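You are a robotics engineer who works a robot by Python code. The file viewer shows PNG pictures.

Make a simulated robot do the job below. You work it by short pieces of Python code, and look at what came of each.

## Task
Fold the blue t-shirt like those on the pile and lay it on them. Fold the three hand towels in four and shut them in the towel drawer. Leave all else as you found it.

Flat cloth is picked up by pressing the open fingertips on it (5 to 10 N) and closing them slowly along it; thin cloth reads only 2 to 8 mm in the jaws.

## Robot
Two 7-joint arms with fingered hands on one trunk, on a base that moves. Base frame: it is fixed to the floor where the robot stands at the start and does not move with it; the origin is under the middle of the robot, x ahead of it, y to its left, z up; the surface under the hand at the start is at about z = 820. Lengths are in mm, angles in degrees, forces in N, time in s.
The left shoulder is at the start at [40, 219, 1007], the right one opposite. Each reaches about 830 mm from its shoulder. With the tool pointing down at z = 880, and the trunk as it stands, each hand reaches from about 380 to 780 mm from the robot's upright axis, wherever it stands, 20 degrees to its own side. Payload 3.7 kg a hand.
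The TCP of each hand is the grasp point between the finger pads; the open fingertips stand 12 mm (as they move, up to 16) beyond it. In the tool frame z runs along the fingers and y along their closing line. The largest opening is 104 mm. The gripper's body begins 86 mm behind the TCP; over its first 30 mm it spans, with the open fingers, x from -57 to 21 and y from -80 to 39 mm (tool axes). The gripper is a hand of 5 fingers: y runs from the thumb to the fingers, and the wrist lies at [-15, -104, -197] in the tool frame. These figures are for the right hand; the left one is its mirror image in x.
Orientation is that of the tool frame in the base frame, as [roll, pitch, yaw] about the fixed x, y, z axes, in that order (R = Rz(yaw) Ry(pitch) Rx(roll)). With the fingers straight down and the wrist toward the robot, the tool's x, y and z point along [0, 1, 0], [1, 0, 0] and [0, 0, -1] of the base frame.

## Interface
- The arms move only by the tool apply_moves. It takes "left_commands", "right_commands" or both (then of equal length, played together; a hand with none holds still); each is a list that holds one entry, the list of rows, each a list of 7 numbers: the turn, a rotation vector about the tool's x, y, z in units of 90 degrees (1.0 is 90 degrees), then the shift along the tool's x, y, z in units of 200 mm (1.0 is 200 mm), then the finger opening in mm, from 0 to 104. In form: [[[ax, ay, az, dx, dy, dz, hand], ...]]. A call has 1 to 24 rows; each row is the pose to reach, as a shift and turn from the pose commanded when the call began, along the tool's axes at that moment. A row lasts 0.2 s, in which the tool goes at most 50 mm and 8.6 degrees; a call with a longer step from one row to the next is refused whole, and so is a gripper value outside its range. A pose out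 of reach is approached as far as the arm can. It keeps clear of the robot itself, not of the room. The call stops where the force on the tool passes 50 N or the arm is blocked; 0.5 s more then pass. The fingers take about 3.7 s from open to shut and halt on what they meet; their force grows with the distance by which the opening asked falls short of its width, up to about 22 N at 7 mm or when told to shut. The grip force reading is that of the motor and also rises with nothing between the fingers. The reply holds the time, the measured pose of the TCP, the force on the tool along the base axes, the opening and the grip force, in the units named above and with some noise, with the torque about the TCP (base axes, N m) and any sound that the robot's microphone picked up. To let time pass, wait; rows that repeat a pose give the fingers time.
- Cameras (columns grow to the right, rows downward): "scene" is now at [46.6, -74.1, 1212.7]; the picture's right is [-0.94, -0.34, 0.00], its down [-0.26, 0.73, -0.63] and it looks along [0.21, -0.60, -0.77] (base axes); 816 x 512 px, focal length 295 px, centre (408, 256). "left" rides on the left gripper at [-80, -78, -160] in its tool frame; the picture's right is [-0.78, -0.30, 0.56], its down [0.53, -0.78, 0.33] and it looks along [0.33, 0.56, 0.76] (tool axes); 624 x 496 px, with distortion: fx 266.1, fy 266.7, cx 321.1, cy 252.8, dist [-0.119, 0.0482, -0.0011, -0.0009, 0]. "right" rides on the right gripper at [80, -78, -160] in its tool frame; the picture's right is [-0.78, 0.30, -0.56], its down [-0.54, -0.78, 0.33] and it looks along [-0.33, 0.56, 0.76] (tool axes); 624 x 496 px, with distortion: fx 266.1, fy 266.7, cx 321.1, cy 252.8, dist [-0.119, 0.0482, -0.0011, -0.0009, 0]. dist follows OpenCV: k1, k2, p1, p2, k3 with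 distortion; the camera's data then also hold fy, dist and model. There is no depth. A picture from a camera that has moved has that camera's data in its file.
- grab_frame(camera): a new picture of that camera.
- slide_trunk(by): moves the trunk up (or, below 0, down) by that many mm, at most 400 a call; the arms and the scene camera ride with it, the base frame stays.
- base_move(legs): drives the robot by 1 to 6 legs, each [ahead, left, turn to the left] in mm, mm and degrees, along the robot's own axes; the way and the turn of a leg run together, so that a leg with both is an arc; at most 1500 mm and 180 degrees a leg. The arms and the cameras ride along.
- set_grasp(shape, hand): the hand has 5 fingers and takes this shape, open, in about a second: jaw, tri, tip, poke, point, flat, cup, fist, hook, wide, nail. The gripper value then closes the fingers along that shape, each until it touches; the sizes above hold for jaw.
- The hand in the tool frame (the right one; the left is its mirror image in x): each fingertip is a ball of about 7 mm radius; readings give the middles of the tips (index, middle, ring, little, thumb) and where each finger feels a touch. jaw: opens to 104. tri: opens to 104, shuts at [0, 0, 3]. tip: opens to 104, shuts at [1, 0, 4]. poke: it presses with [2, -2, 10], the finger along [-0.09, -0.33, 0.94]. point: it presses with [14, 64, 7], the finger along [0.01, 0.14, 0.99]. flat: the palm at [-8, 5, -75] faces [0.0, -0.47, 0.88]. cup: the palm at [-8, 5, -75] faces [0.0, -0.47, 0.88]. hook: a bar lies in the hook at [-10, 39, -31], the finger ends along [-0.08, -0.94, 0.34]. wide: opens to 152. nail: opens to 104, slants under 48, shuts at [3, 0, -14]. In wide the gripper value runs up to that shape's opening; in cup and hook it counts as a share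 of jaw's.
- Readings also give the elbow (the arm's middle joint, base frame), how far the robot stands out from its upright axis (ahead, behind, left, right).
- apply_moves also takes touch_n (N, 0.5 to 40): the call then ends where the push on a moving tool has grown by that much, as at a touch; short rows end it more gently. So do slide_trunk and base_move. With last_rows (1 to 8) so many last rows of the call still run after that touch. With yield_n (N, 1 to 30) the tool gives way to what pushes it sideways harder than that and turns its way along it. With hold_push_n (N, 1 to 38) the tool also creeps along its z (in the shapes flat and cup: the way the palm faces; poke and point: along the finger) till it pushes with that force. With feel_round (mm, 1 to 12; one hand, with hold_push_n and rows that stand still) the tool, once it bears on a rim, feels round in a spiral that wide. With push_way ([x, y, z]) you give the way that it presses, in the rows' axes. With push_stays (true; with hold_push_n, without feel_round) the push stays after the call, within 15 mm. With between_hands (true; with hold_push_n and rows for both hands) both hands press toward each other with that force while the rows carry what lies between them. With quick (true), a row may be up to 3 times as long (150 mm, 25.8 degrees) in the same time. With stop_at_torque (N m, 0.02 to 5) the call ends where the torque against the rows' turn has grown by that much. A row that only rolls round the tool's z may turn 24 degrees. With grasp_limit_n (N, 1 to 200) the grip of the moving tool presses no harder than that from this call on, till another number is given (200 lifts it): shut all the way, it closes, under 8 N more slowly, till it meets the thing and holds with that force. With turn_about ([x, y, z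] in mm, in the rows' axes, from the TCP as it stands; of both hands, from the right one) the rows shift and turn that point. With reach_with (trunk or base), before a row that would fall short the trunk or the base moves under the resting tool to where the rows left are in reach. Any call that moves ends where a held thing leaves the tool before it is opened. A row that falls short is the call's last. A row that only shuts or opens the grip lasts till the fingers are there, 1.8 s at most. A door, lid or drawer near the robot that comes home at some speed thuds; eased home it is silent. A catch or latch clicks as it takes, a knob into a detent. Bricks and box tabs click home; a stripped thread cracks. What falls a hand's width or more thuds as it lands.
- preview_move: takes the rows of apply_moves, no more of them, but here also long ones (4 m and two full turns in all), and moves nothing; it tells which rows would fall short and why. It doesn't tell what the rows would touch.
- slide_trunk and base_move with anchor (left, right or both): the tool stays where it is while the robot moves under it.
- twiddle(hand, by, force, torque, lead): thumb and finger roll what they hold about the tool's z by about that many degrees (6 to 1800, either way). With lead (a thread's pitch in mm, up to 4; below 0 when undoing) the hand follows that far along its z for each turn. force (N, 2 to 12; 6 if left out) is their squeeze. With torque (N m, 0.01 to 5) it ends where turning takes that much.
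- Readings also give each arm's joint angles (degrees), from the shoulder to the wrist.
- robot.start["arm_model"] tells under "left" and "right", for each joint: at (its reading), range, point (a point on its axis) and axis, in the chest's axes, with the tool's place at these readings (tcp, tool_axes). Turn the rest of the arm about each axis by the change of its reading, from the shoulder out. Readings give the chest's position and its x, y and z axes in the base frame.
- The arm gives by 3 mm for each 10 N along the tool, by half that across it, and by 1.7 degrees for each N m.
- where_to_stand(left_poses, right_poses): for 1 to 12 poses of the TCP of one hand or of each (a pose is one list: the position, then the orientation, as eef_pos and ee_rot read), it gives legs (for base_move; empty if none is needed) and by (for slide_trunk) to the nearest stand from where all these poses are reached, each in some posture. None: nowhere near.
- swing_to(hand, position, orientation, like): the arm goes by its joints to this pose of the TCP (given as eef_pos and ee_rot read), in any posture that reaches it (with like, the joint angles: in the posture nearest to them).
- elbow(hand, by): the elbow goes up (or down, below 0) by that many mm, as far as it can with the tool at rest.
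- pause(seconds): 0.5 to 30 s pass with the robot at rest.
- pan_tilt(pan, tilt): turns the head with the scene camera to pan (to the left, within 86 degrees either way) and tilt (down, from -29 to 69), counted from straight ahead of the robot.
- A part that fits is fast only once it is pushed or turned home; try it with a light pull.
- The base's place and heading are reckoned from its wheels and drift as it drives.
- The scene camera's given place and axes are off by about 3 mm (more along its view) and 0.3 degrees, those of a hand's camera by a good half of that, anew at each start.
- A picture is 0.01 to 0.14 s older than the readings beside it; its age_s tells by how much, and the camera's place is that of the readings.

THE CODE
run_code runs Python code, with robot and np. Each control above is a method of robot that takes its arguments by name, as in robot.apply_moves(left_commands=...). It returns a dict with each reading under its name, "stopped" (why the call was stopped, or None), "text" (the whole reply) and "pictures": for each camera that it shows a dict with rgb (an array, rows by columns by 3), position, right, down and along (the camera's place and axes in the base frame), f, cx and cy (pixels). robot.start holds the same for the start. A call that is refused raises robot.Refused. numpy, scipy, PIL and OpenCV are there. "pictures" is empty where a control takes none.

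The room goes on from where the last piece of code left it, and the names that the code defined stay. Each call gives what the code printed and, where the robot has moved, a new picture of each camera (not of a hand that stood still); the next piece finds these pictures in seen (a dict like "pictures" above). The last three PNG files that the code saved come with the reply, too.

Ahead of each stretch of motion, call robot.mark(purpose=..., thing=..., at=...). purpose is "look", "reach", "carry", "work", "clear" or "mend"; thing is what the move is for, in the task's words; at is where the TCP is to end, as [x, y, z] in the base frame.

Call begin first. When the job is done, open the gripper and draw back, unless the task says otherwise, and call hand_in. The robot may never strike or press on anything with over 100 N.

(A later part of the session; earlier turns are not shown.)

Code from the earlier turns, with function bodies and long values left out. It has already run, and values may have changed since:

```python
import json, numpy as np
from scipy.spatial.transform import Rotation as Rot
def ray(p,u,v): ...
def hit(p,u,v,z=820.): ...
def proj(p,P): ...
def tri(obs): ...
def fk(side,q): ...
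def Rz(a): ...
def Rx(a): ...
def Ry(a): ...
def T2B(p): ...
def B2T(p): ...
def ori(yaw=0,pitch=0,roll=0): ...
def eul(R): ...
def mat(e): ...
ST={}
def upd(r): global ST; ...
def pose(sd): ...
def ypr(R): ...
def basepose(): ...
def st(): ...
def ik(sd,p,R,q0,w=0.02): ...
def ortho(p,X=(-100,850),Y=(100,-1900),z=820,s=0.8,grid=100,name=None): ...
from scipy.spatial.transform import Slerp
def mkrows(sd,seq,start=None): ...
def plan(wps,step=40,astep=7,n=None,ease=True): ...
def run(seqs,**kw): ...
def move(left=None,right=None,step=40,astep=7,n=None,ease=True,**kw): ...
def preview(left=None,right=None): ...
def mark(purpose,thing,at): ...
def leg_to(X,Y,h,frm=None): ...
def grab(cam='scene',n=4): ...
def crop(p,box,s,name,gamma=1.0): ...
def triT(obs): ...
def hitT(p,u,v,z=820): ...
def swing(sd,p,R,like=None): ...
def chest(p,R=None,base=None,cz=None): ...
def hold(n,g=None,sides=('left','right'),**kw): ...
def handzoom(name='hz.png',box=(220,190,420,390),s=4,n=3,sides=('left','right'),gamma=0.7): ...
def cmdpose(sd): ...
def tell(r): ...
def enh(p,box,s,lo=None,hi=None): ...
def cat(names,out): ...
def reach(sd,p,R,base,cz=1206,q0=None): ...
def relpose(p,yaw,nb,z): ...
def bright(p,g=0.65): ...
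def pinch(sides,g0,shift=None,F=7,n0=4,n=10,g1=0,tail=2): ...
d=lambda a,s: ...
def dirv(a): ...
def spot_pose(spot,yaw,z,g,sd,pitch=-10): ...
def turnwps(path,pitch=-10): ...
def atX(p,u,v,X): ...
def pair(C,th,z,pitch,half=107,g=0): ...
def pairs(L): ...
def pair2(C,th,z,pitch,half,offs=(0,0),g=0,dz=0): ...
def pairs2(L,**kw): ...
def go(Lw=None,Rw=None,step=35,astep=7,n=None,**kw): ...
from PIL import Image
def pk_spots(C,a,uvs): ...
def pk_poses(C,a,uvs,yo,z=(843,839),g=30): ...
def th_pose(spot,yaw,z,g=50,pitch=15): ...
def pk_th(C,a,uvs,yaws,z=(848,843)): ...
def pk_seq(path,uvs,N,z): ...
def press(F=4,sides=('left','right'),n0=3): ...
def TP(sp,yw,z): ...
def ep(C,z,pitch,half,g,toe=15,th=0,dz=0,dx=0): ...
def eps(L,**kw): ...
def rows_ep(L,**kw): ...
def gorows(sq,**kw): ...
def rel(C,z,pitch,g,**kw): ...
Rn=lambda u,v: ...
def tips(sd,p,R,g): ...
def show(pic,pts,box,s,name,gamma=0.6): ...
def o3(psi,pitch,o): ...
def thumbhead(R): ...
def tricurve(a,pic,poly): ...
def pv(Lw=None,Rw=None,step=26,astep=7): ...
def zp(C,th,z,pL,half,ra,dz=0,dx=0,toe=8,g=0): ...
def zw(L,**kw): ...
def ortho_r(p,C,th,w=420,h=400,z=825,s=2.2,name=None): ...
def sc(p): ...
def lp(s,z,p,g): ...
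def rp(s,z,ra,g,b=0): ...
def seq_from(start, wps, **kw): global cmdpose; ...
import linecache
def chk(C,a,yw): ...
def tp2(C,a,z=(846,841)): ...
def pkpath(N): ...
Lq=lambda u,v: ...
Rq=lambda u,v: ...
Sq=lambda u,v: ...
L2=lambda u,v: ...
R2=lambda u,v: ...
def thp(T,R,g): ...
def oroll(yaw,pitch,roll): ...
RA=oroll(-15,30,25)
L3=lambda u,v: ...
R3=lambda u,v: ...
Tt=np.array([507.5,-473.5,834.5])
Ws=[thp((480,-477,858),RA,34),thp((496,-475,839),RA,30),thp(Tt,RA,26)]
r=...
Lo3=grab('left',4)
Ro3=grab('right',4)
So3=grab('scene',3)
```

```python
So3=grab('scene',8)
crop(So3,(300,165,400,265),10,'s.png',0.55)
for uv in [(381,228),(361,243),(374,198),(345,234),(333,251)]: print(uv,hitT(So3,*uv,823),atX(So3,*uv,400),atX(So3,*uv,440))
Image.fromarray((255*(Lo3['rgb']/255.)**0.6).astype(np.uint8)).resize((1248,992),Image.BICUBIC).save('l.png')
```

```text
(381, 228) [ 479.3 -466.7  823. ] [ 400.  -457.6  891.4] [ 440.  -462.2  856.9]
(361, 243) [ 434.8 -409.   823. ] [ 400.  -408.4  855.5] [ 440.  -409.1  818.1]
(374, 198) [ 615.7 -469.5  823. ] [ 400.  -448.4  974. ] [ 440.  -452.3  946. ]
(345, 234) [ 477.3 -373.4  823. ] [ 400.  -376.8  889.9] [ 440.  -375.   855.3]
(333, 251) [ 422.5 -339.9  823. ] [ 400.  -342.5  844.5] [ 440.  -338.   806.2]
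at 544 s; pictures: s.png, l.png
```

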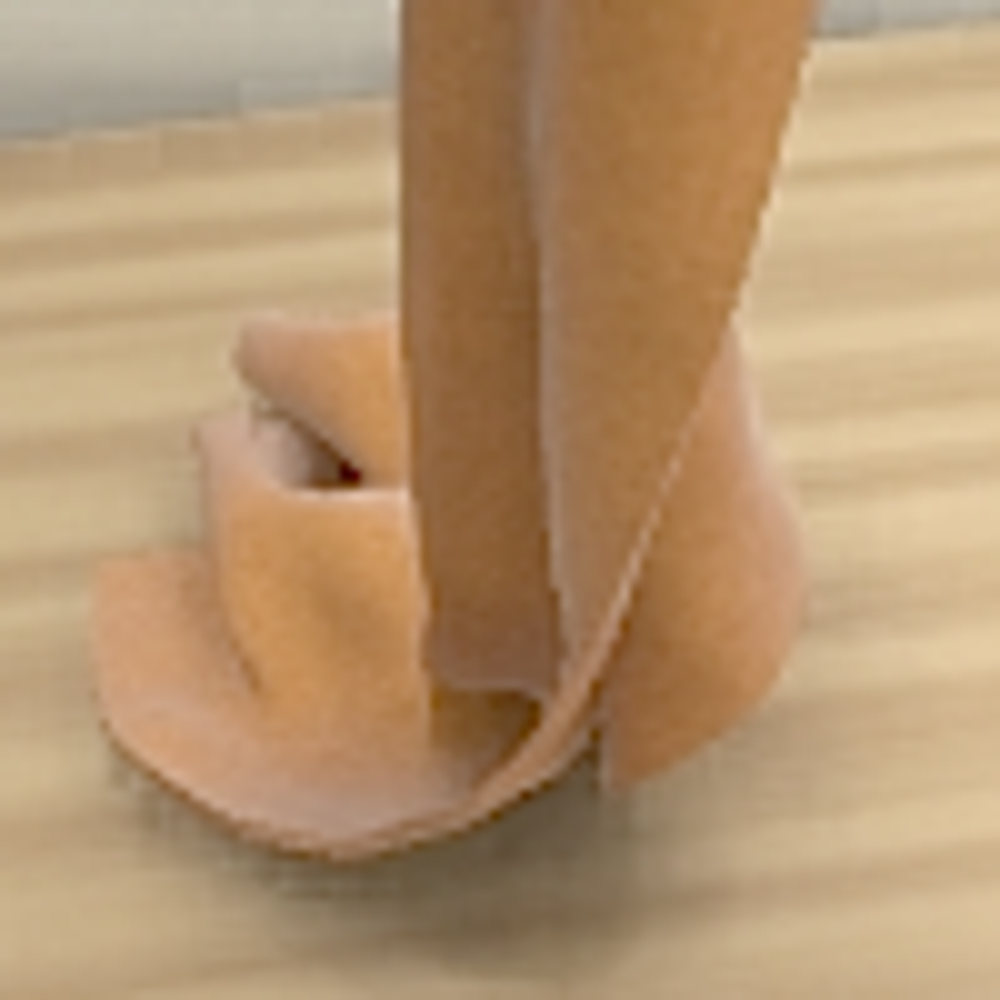

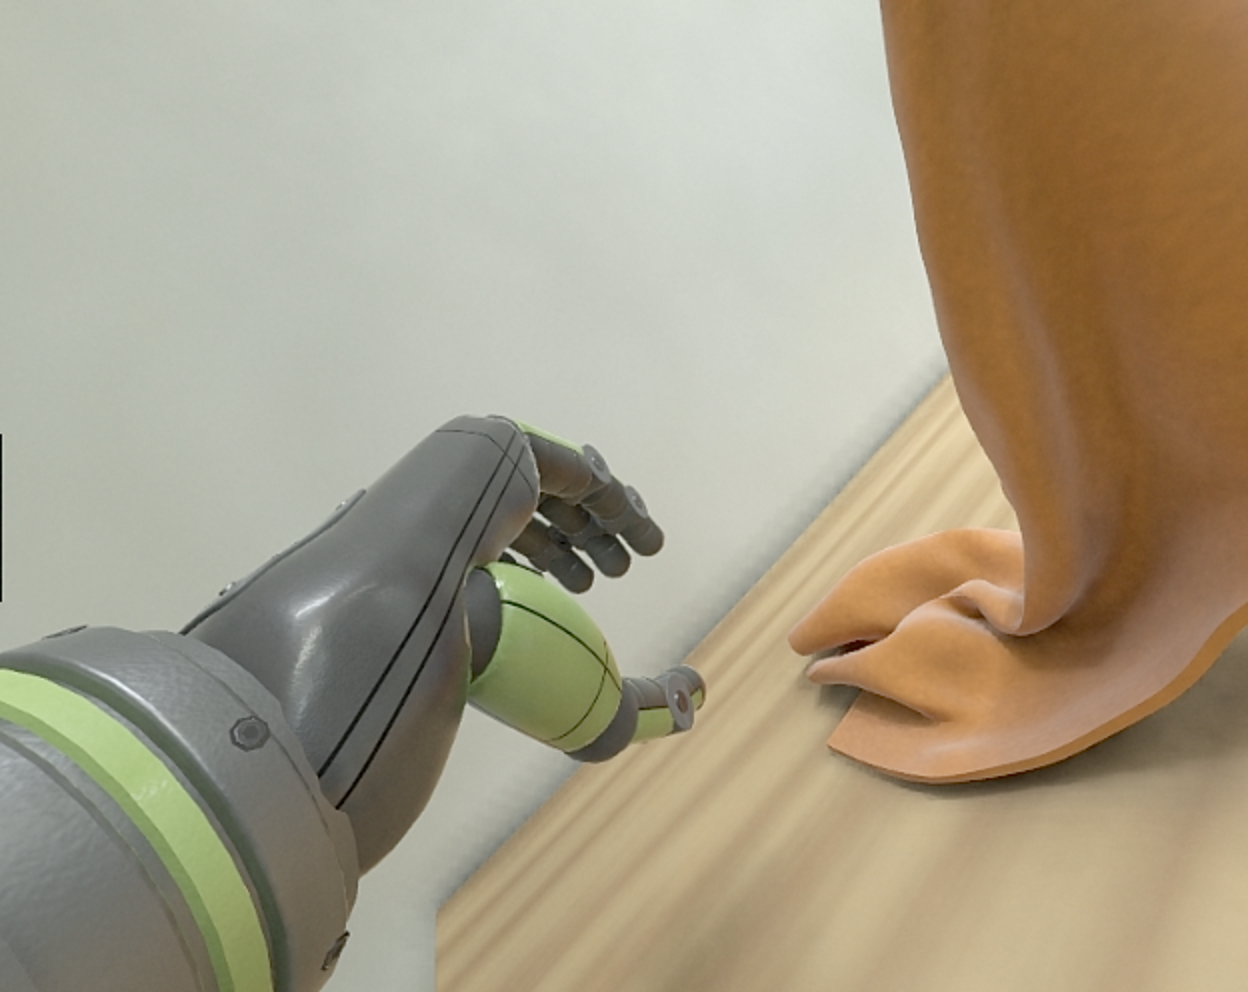

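```python
S3=lambda u,v:(So3,300+u/10-.5,165+v/10-.5); L3=lambda u,v:(Lo3,u/2-.5,v/2-.5); R3=lambda u,v:(Ro3,60+u/3.6-.5,250+v/3.6-.5)
Cc,e=triT([L3(828,745),R3(243,440),S3(95,568)]); print('C',Cc,e)
eR=[R3(*q) for q in [(243,440),(180,505),(122,575),(100,660),(95,750),(105,830),(135,882)]]
eS=[S3(*q) for q in [(95,568),(90,660),(100,720),(170,785),(260,835),(340,858),(430,830),(510,775),(570,700),(630,590),(700,420),(760,250),(815,20)]]
for q in [(880,768),(930,780),(990,772),(1060,755),(1120,730),(1175,692),(1215,640),(1245,612)]:
    print(q,tricurve(L3(*q),Ro3,eR),tricurve(L3(*q),So3,eS))
print('A',triT([R3(1098,395),(So3,290+445/4.5,30+480/4.5)]))
```

```text
C [ 531.4 -289.9  834.2] [1.  3.5 3.5]
(880, 768) (array([ 497.3, -291.5,  828.6]), np.float64(0.2)) (array([ 732.6, -395.1,  581.4]), np.float64(0.2))
(930, 780) (array([ 467.1, -294.7,  831.9]), np.float64(0.4)) (array([ 465.3, -293.6,  834.3]), np.float64(0.0))
(990, 772) (array([ 442.2, -306.8,  836. ]), np.float64(0.4)) (array([ 443.2, -307.4,  835. ]), np.float64(0.0))
(1060, 755) (array([ 419.7, -322.4,  839.5]), np.float64(0.0)) (array([ 436.4, -338.2,  812.9]), np.float64(0.0))
(1120, 730) (array([ 402.8, -336.8,  845. ]), np.float64(0.2)) (array([ 404.9, -338.8,  843.3]), np.float64(2.0))
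(1175, 692) (array([ 386.8, -348.7,  857.8]), np.float64(0.0)) (array([ 377.9, -334.9,  875.4]), np.float64(0.0))
(1215, 640) (array([ 373.2, -355.9,  878.2]), np.float64(0.2)) (array([ 354.5, -320.7,  916.2]), np.float64(0.2))
(1245, 612) (array([ 366.6, -362.6,  884.9]), np.float64(0.0)) (array([ 346.6, -320. ,  927.1]), np.float64(0.0))
A (array([ 338.1, -474.9, 1130.8]), array([4.4, 4.4]))
at 544 s; pictures: none, as the robot has not moved
```

```python
ins=np.r_[dirv(-48)[:2],0]
RC=o3(-48,52,40); print(RC.round(2))
Eg=np.array([384,-350,862.]); Tt=Eg+14*ins-9*np.array([.55,.5,.65])
Wp=thp(Tt-42*ins+[0,0,2],RC,40); Wg=thp(Tt,RC,30)
for w in (Wp,Wg):
    a=reach('left',w[0],w[1],basepose(),cz=1116,q0=ST['left_joint angles']); print(w[0].round(),a[:3],a[3][2]+1116,(w[0]+w[1]@np.array([15,-104,-197.])).round(),(w[0]+w[1]@np.array([-80,-78,-160.])).round())
mark('reach','orange hand towel',Wg[0])
r=go([((415,-255,945),o3(-43,47,14),42),(Wp[0]+[-6,22,18],o3(-47,51,34),40),Wp],None,step=26)
if r:
    st(); So3=grab('scene',3); Lo3=grab('left',3); Ro3=grab('right',3)
    T=tips('left',Wg[0],RC,30)
    show(Lo3,T,(260,200,480,420),4.5,'l.png',0.55);show(So3,T,(290,190,390,280),9,'s.png',0.6)
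```

```text
[[ 0.3  0.8  0.5]
 [ 0.8  0.1 -0.6]
 [-0.5  0.6 -0.6]]
[ 382. -330.  877.] ([60, 58, -91, 113, 148, 46, -42], np.float64(0.1), np.float64(0.0)) 1024.0 [ 200. -211.  928.] [ 211. -307.  969.]
[ 406. -362.  872.] ([62, 51, -91, 106, 150, 46, -43], np.float64(0.1), np.float64(0.0)) 1015.0 [ 224. -242.  923.] [ 235. -339.  964.]
  >> the left forearm leant on something, up to 52 N / hardest press of base, trunk or arm so far: 44 N / stops so far: 1 / stopped in row 8 (left hand): the arm was blocked (forearm on something outside); the commanded pose is now the measured one
STOPPED stopped in row 8 (left hand): the arm was blocked (forearm on something outside); the commanded pose is now the measured one
t 547.2 stop stopped in row 8 (left hand): the arm was blocked (forearm on something outside); the commanded pose is now the measured one base [-208.1 -376.6  -13.3] chest z 1115.7
  left [ 379.6 -295.7  903.4] [ -2.5  41.7 -31.3] F [-0.2  0.4 -0.5] w 41.2 gf 0.0 jaw q [9, 42, -16, 117, 8, -29, 58] elb [-14.9  14.2 881. ]
  right [ 371.9 -436.2 1141.1] [ 2.6 43.9  8.3] F [ 0.4  0.1 -0.7] w 0.0 gf 21.9 jaw q [74, 10, -53, 104, 14, -73, 55] elb [  68.2 -711.8 1041. ]
at 547 s; hardest press of base, trunk or arm so far: 44 N; pictures: scene, left, l.png, s.png
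```

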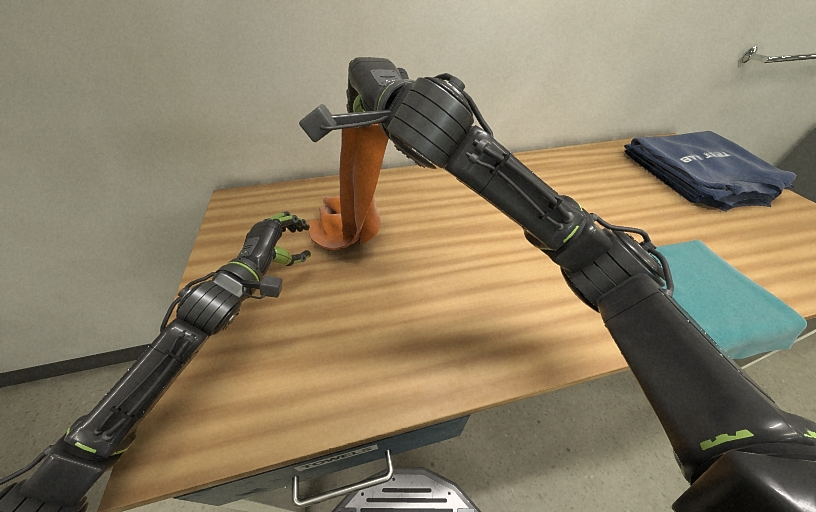

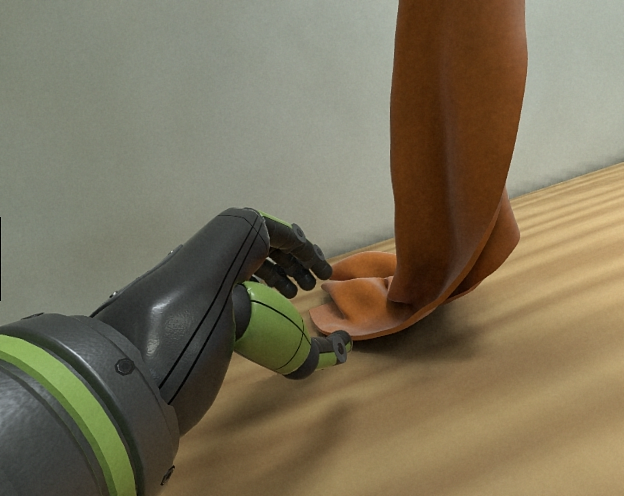

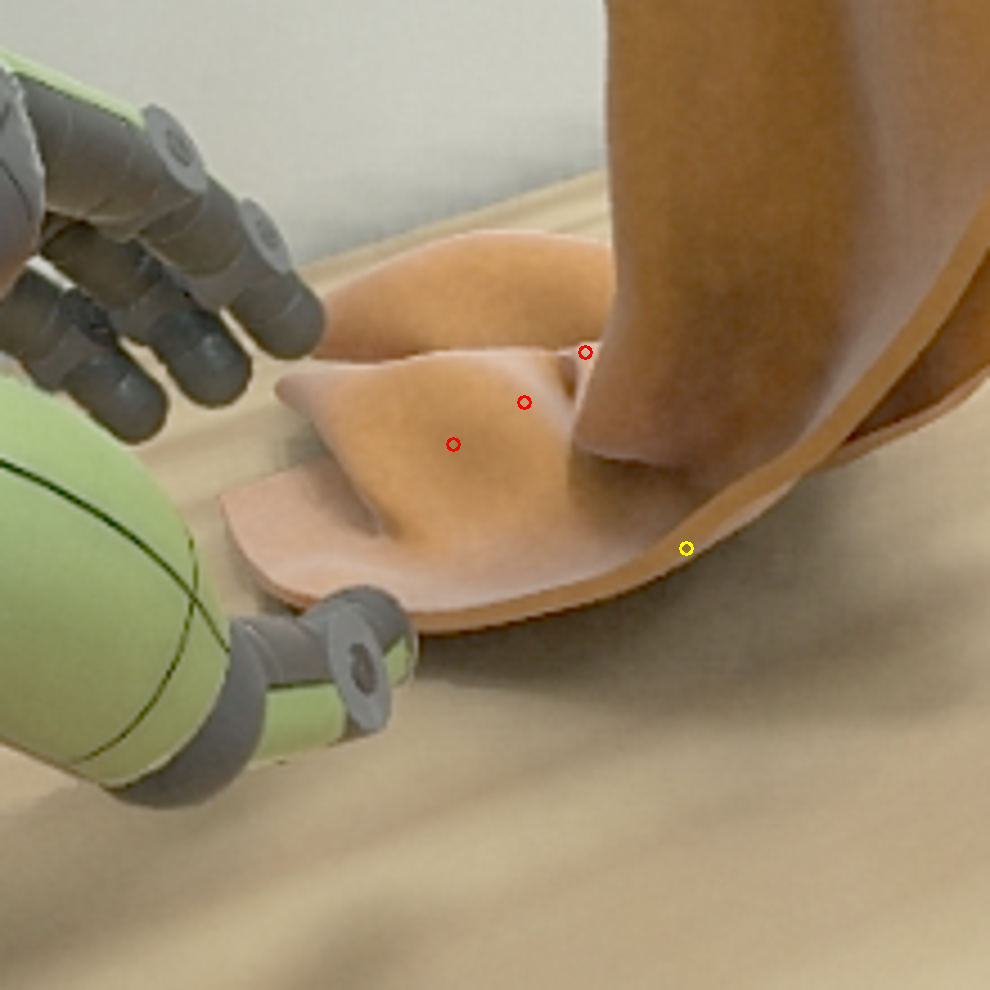

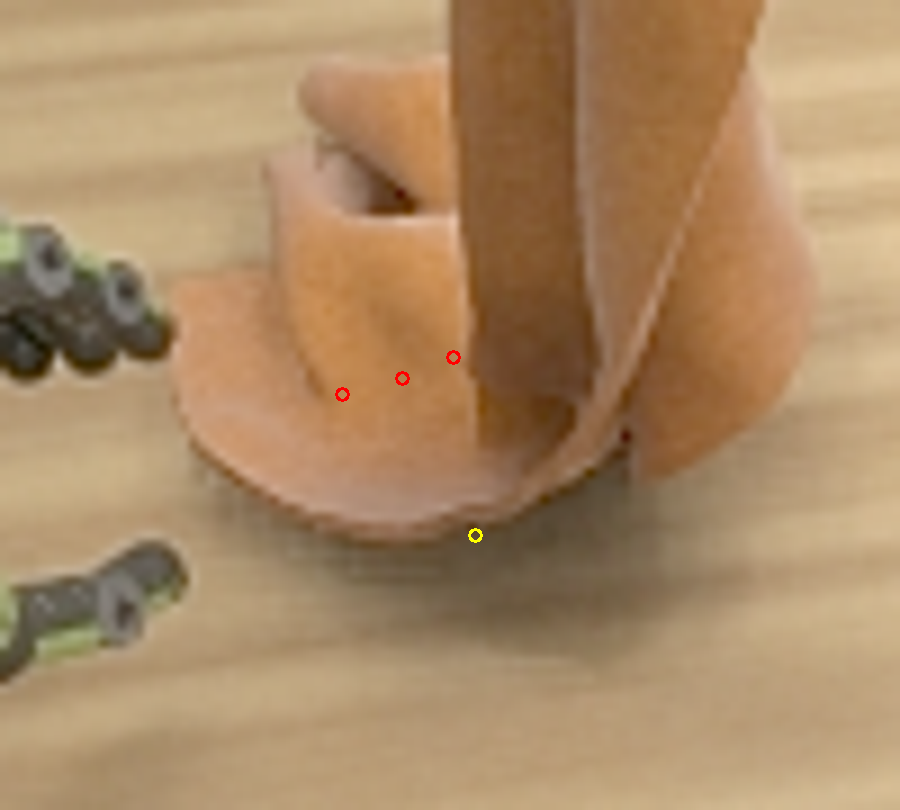

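```python
mark('mend','orange hand towel',pose('left')[0])
r=upd(robot.slide_trunk(by=100,anchor='both')); tell(r); st()
So3=grab('scene',3); Lo3=grab('left',3); Ro3=grab('right',3)
show(Lo3,T,(260,200,480,420),4.5,'l.png',0.55)
```

```text
>> hardest press of base, trunk or arm so far: 44 N / stops so far: 1
t 549.6 stop None base [-208.1 -376.4  -13.3] chest z 1215.6
  left [ 380.1 -295.3  902.3] [ -2.5  41.7 -31.3] F [-0.2  0.4 -0.8] w 41.2 gf 0.0 jaw q [2, 33, -16, 103, 0, -13, 56] elb [-50.3 -17.3 947.9]
  right [ 372.3 -436.3 1140. ] [ 2.9 43.9  8.2] F [ 0.4  0.1 -0.7] w 0.0 gf 21.9 jaw q [62, 14, -59, 106, 3, -66, 60] elb [  38.8 -721.8 1077. ]
at 550 s; hardest press of base, trunk or arm so far: 44 N; pictures: scene, l.png
```

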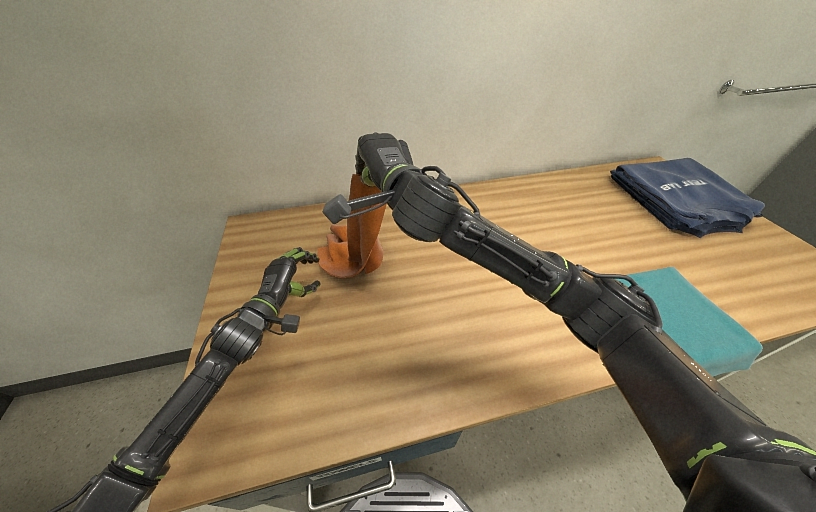

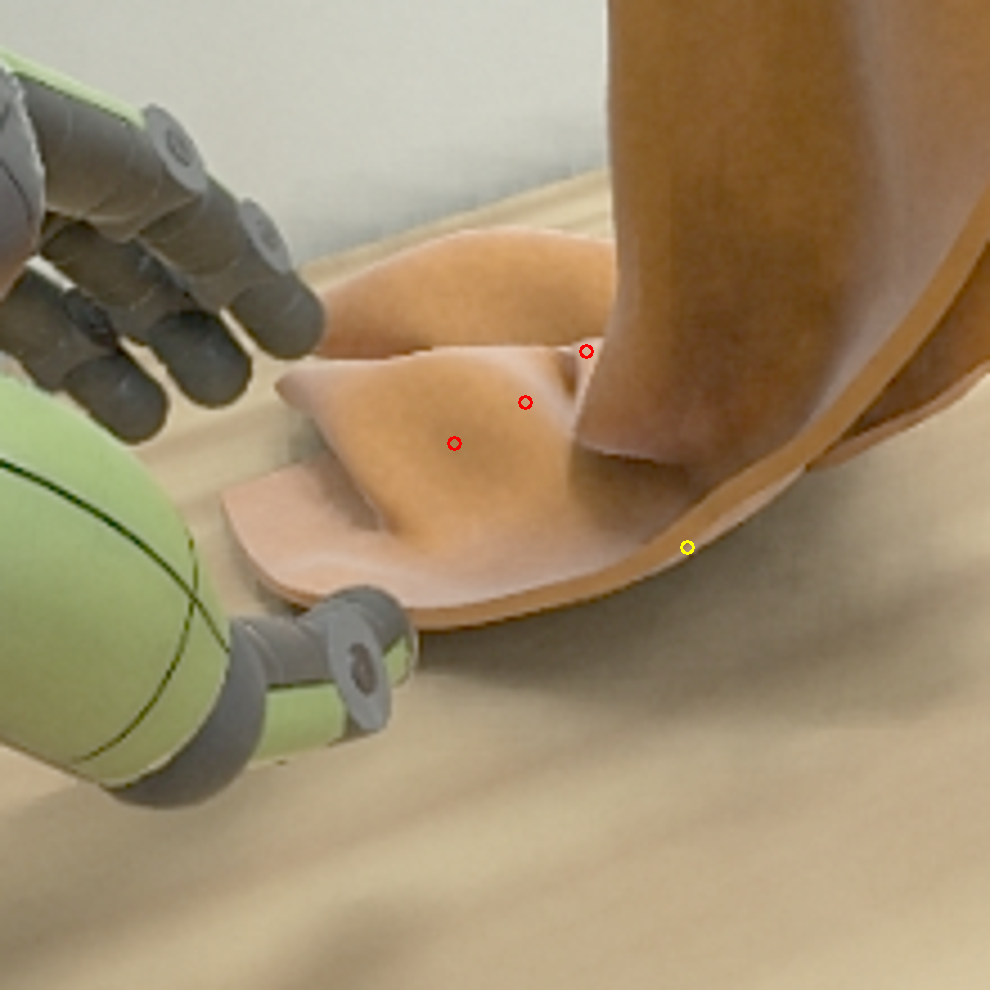

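```python
L3=lambda u,v:(Lo3,260+u/4.5-.5,200+v/4.5-.5)
RC=o3(-47,51,34)
Eg=np.array([388,-347,857.]); Tt=Eg+14*ins+[0,0,-6]-9*np.array([.55,.45,.7])
print(Tt)
Wp=thp(Tt-34*ins+[0,0,10],RC,34); Wg=thp(Tt,RC,28)
mark('reach','orange hand towel',Wg[0])
r=go([Wp,Wg],None,step=16)
if r:
    st(); So3=grab('scene',3); Lo3=grab('left',3); Ro3=grab('right',3)
    crop(Lo3,(260,200,480,420),4.5,'l.png',0.55);crop(So3,(300,220,390,300),9,'s.png',0.6)
```

```text
[ 392.4 -361.5  844.7]
  >> hardest press of base, trunk or arm so far: 44 N / stops so far: 1
t 552.6 stop None base [-208.1 -376.4  -13.3] chest z 1215.6
  left [ 408.8 -359.8  861.7] [ -0.1  40.  -34.8] F [-0.2  0.5 -0.6] w 28.5 gf 0.0 jaw q [10, 20, -20, 89, -4, -9, 53] elb [-26.4 -89.2 923.9]
  right [ 372.4 -436.7 1140.6] [ 2.9 43.9  8.2] F [ 0.4 -0.1 -0.8] w 0.0 gf 21.9 jaw q [62, 14, -59, 106, 3, -66, 60] elb [  38.8 -721.8 1077. ]
at 553 s; hardest press of base, trunk or arm so far: 44 N; pictures: scene, left, l.png, s.png
```

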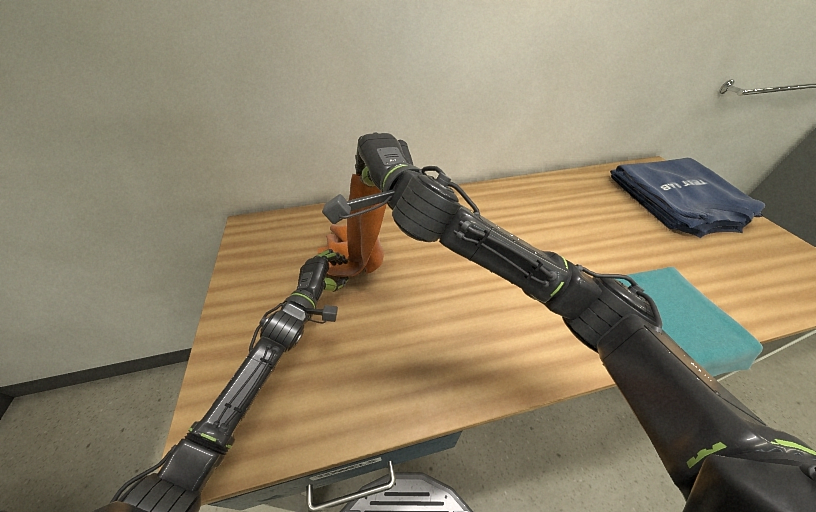

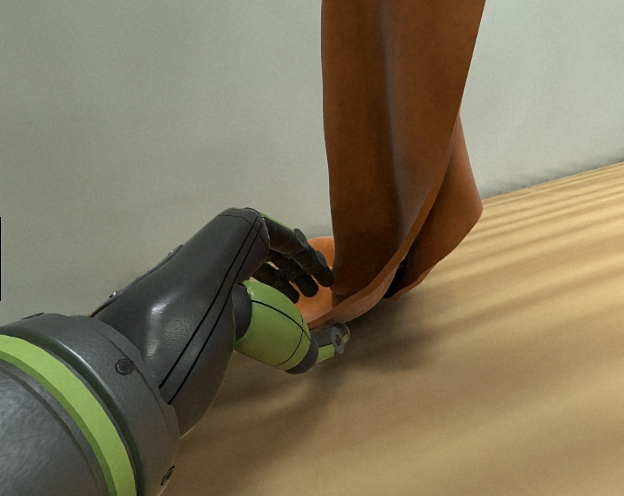

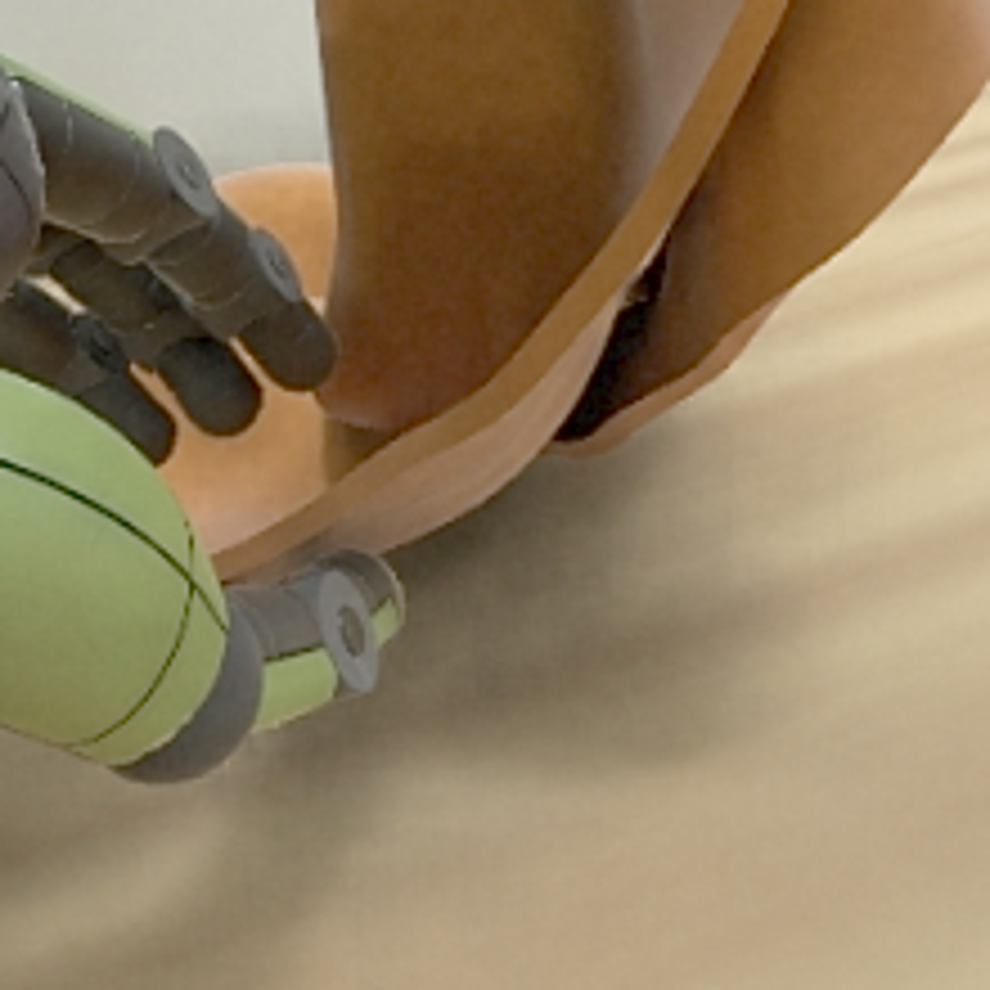

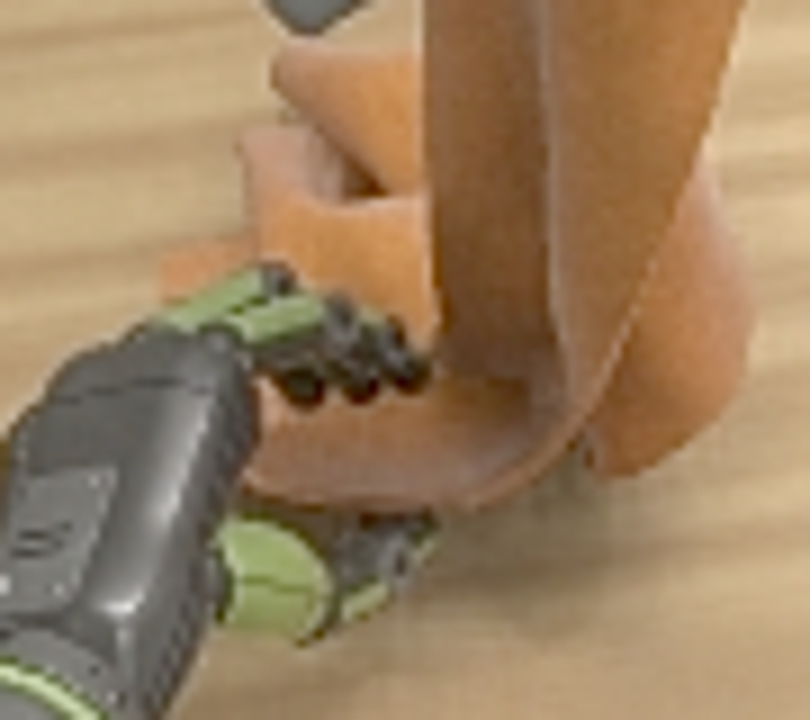

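```python
p0,R0c=cmdpose('left')
r=run(plan({'left':[(p0+R0c@np.array([0,-5,3.]),R0c,0)]},n=6,ease=False)); r=hold(1,g={'left':[0]},sides=('left',))
pl=grab('left',2); crop(pl,(260,220,440,380),4,'l.png',0.55)
mark('carry','orange hand towel',(440,-228,1190))
Rl0=cmdpose('left')[1]; Rl1=o3(-12,45,-4); sl=Slerp([0,1],Rot.from_matrix([Rl0,Rl1]))
pr0,Rr0=cmdpose('right'); Rr1=oroll(-4,44,8); sr=Slerp([0,1],Rot.from_matrix([Rr0,Rr1]))
Lw=[];Rw=[]
for f in (0.25,0.5,0.75,1.0):
    a=np.radians(16+74*f); pr_=pr0+np.array([68*f,-84*f,50*f]); rel_=np.array([32*(1-f),292*np.sin(a),-292*np.cos(a)])
    Rw.append((pr_,sr(f).as_matrix(),0)); Lw.append((pr_+rel_,sl(f).as_matrix(),0))
print(np.round([w[0] for w in Lw]))
r=go(Lw,Rw,step=26,astep=6)
st(); So3=grab('scene',1); crop(So3,(200,80,480,330),4,'s.png',0.7)
```

```text
>> hardest press of base, trunk or arm so far: 44 N / stops so far: 1
  >> hardest press of base, trunk or arm so far: 44 N / stops so far: 1
[[ 413. -292.  912.]
 [ 422. -245.  990.]
 [ 431. -223. 1085.]
 [ 440. -229. 1191.]]
  >> hardest press of base, trunk or arm so far: 44 N / stops so far: 1
t 560.1 stop None base [-208.  -376.3  -13.3] chest z 1215.1
  left [ 440.3 -229.8 1190.5] [-17.7  45.1   4. ] F [-0.1  0.7 -1.3] w 5.9 gf 22.3 jaw q [47, 54, -25, 117, 25, -60, 39] elb [  91.2   34.  1095. ]
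  right [ 440.3 -520.1 1189.9] [-4.2 43.7  8. ] F [ 0.3  0.  -0.6] w 0.0 gf 21.7 jaw q [70, 16, -54, 93, 10, -61, 55] elb [  50.  -738.8 1121.1]
at 560 s; hardest press of base, trunk or arm so far: 44 N; pictures: scene, right, left, l.png, s.png
```

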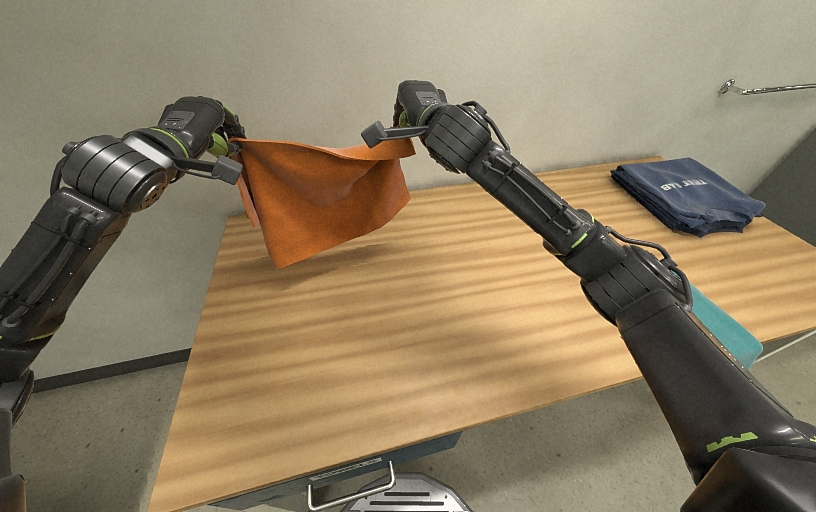

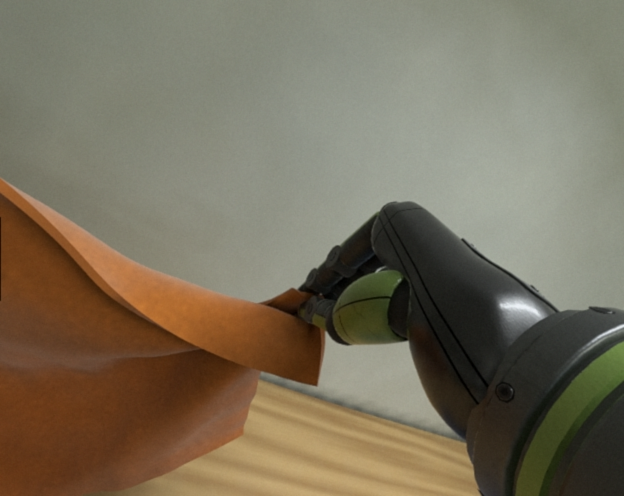

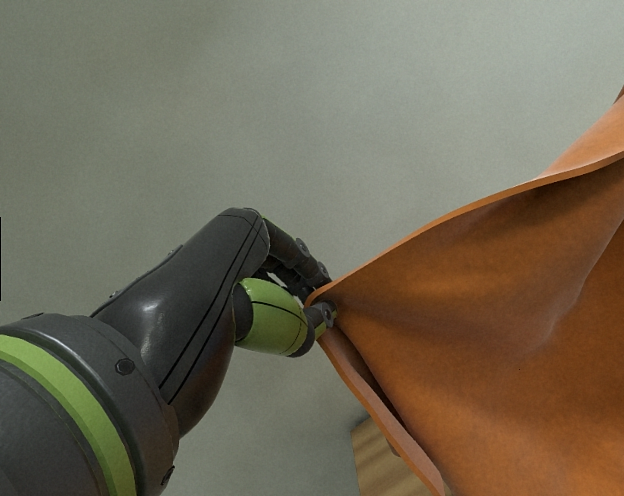

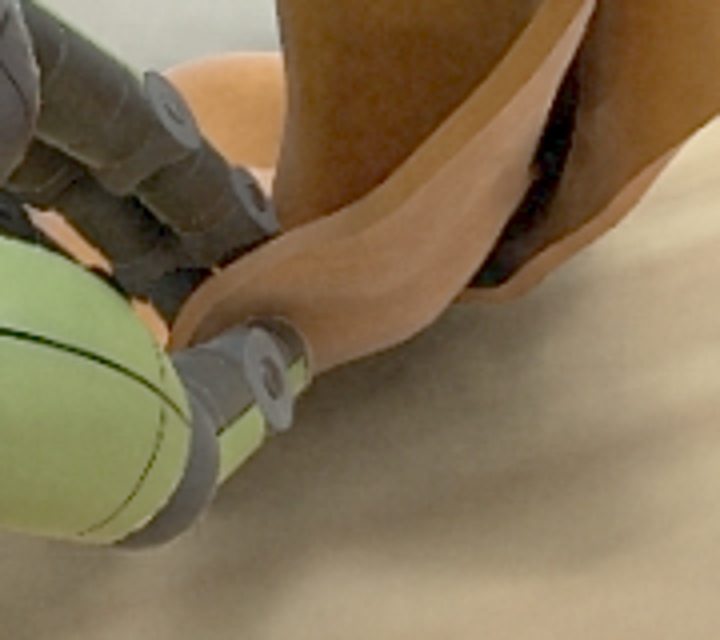

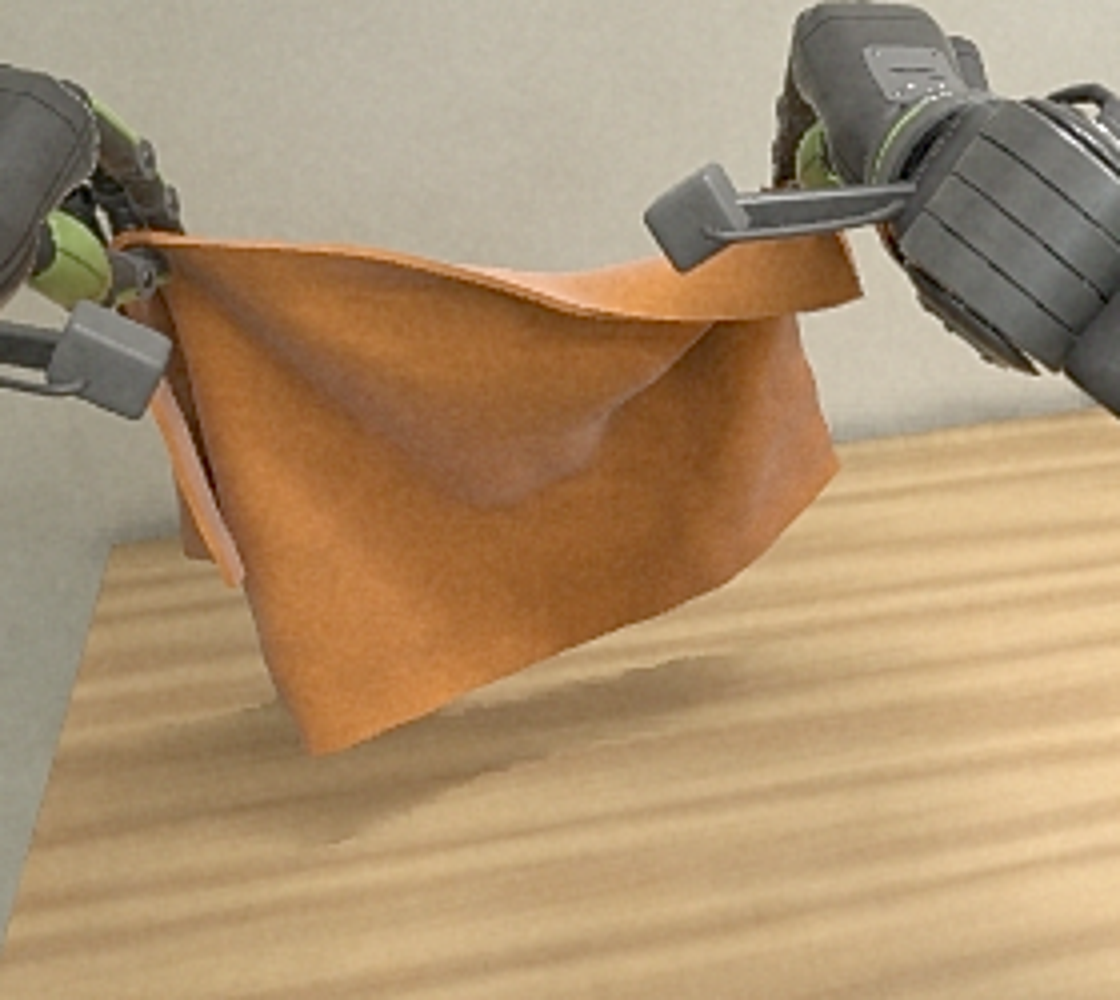

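```python
Ro3=grab('right',1)
print('B',triT([(Ro3,243,434),(So3,200+838/4,80+465/4)]))
RL=lambda p:o3(-14,p,-4); RR=lambda p:oroll(-4,p,8)
Lw=[((455,-228,1160),RL(43),0),((432,-228,1115),RL(41),0),((372,-228,1035),RL(35),0),((300,-230,960),RL(28),0),((272,-232,930),RL(26),0)]
Rw=[((455,-512,1105),RR(42),0),((428,-512,1058),RR(40),0),((355,-514,988),RR(37),0),((278,-518,915),RR(34),0),((244,-521,886),RR(32),0)]
mark('carry','orange hand towel',Rw[-1][0])
r=go(Lw,Rw,step=28)
st(); So3=grab('scene',3); ortho(So3,X=(120,620),Y=(-50,-650),z=823,s=1.6,grid=50,name='o.png')
```

```text
B (array([ 455.3, -538.3, 1026.8]), array([1.3, 1.3]))
  >> hardest press of base, trunk or arm so far: 44 N / stops so far: 1
t 567.5 stop None base [-208.  -376.3  -13.3] chest z 1216.0
  left [ 271.1 -231.   930. ] [-18.1  25.6   2. ] F [-0.1  0.3 -0.8] w 5.9 gf 22.0 jaw q [-2, 60, -24, 136, -1, -56, 60] elb [ -42.9   87.1 1050.1]
  right [ 245.2 -521.4  885.9] [-4.  32.2  8.2] F [0.3 0.  0. ] w 0.0 gf 22.0 jaw q [26, 33, -64, 117, -22, -58, 74] elb [-130.7 -781.5  972. ]
at 568 s; hardest press of base, trunk or arm so far: 44 N; pictures: scene, right, left, o.png
```

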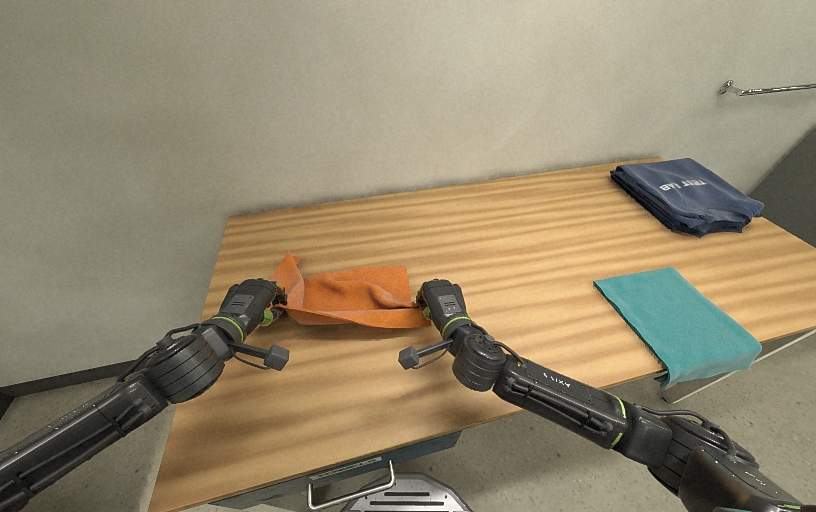

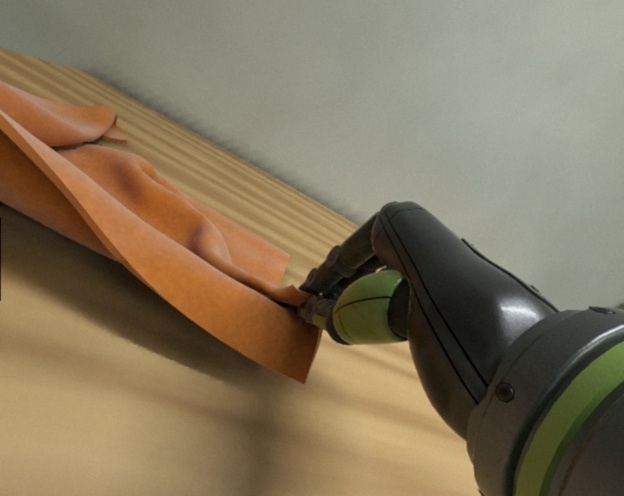

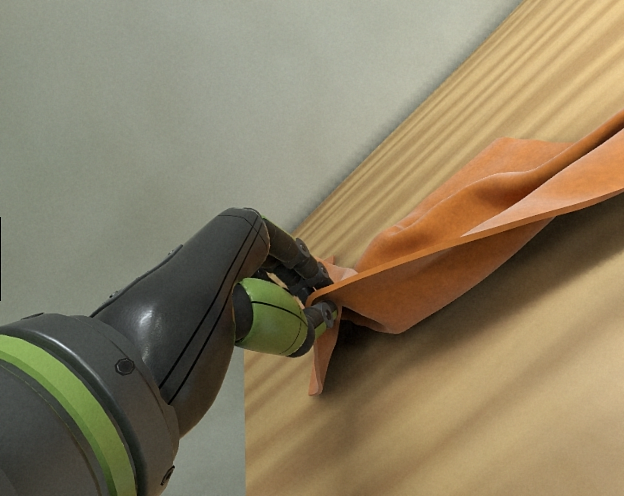

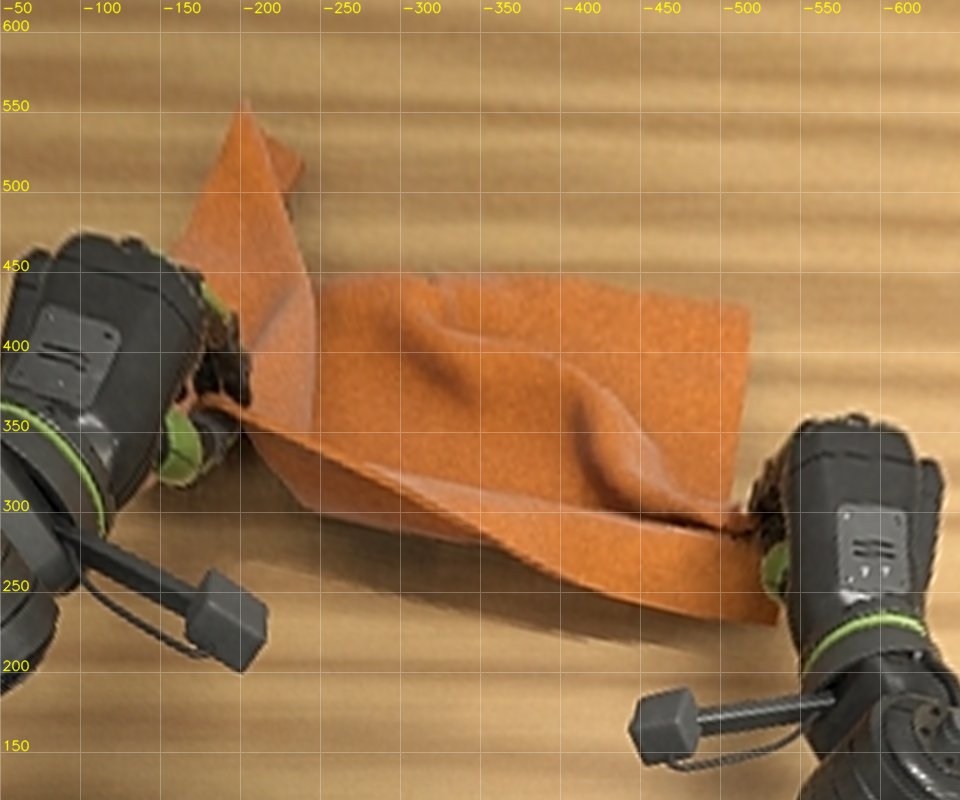

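```python
Lo3=grab('left',3);Ro3=grab('right',3)
print('B',triT([(Lo3,500,138),(Ro3,288,253.5)]),hitT(Ro3,288,253.5,823),hitT(Lo3,500,138,825))
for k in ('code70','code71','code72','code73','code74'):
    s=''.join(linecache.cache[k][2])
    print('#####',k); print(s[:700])
for yw in (-55,-65,-75):
    R=ori(yw,0); P=np.array([392,-482,838.])
    a=reach('left',P,R,basepose(),cz=1216,q0=ST['left_joint angles']); print(yw,a[:3],a[3][2]+1216,(P+R@np.array([-80,-78,-160.])).round(),np.round(tips('left',P,R,54)).tolist())
```

```text
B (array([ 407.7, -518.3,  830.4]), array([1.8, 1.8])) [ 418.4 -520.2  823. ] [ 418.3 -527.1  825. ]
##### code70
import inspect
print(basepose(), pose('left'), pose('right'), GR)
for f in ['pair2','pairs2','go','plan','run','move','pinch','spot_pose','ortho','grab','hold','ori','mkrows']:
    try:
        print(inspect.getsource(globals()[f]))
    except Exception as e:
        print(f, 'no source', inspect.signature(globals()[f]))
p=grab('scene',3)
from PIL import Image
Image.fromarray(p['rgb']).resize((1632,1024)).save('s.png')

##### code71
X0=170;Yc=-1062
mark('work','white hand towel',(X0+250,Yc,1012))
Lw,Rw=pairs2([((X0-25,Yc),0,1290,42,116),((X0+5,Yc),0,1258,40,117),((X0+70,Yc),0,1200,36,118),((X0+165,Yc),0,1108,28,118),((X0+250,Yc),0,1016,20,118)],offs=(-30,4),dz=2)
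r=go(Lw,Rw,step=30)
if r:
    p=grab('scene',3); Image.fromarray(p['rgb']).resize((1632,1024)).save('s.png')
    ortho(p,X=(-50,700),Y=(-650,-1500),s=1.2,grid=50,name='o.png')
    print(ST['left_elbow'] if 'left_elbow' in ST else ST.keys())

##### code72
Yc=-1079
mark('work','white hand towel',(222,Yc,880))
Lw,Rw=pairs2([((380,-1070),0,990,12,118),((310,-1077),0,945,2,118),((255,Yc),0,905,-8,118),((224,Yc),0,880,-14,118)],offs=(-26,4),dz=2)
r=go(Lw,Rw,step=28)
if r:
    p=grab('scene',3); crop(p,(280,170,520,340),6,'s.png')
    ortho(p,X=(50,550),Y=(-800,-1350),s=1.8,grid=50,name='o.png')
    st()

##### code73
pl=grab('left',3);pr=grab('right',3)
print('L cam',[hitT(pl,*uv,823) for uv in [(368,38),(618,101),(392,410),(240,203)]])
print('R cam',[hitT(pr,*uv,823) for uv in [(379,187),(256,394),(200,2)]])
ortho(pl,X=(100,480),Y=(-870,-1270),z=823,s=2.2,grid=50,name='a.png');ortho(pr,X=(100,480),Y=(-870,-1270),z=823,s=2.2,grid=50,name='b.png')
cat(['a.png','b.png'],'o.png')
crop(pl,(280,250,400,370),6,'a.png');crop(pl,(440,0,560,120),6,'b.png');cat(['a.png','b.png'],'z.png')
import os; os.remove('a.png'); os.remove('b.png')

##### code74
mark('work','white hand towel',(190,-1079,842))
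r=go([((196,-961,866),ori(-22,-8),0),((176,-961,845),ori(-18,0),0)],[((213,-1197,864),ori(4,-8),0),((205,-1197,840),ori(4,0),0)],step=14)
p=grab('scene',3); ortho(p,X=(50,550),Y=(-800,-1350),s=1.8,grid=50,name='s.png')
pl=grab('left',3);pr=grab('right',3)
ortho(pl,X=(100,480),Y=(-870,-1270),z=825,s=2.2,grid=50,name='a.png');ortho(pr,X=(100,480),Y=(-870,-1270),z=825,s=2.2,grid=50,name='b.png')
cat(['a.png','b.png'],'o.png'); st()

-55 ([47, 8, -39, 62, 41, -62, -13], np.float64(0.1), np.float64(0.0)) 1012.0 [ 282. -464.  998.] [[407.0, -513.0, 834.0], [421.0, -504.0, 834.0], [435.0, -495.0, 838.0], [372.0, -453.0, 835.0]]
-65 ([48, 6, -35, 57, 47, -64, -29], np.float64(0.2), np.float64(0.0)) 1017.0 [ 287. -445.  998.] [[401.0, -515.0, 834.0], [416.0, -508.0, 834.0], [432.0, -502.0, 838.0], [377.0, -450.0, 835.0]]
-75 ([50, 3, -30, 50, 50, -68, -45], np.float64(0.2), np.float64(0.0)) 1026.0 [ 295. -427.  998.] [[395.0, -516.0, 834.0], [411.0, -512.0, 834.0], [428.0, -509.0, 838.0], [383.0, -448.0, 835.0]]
at 568 s; hardest press of base, trunk or arm so far: 44 N; pictures: none, as the robot has not moved
```

```python
def idxp(I,R,g,z): 
    p=np.array([*I,0.])-R@np.array([-6,g/2+7.5,4.]); p[2]=z; return (p,R,g)
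RP=ori(-62,1); Wq=idxp((399,-508),RP,44,862); print(Wq[0],np.round(tips('left',Wq[0],RP,44)).tolist())
mark('clear','orange hand towel',(262,-236,950))
r=run(plan({'left':[((268,-232,912),o3(-16,16,-2),20),((260,-230,910),o3(-18,10,0),36)]},n=7,ease=False))
mark('reach','orange hand towel',Wq[0]-[0,0,24])
r=go([((262,-236,950),ori(-22,10),40),((325,-320,965),ori(-40,8),44),((385,-445,920),ori(-58,3),44),Wq],None,step=30)
st(); Lo3=grab('left',3);Ro3=grab('right',3);So3=grab('scene',2)
ortho(Lo3,X=(300,480),Y=(-390,-570),z=825,s=4.5,grid=50,name='a.png');ortho(So3,X=(150,600),Y=(-100,-620),z=823,s=1.8,grid=50,name='b.png');cat(['a.png','b.png'],'o.png')
show(Lo3,tips('left',Wq[0]-[0,0,32],RP,44),(250,220,450,420),4.5,'l.png',0.6)
```

```text
[ 390.4 -479.1  862. ] [[399.0, -508.0, 859.0], [414.0, -500.0, 859.0], [429.0, -492.0, 863.0], [376.0, -453.0, 858.0]]
  >> hardest press of base, trunk or arm so far: 44 N / stops so far: 1
  >> hardest press of base, trunk or arm so far: 44 N / stops so far: 1
t 573.2 stop None base [-208.  -376.3  -13.3] chest z 1216.4
  left [ 389.8 -479.   860.8] [-62.2   0.8  -0.1] F [-0.1  0.6 -0.6] w 40.9 gf 0.0 jaw q [53, 15, -51, 66, 56, -59, -16] elb [ 147.2 -166.  1041.3]
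  right [ 244.9 -522.4  885.9] [-4.1 32.2  8.3] F [0.2 0.2 0. ] w 0.0 gf 22.3 jaw q [26, 33, -64, 118, -22, -58, 74] elb [-131.6 -781.9  971.1]
at 573 s; hardest press of base, trunk or arm so far: 44 N; pictures: scene, left, o.png, l.png
```

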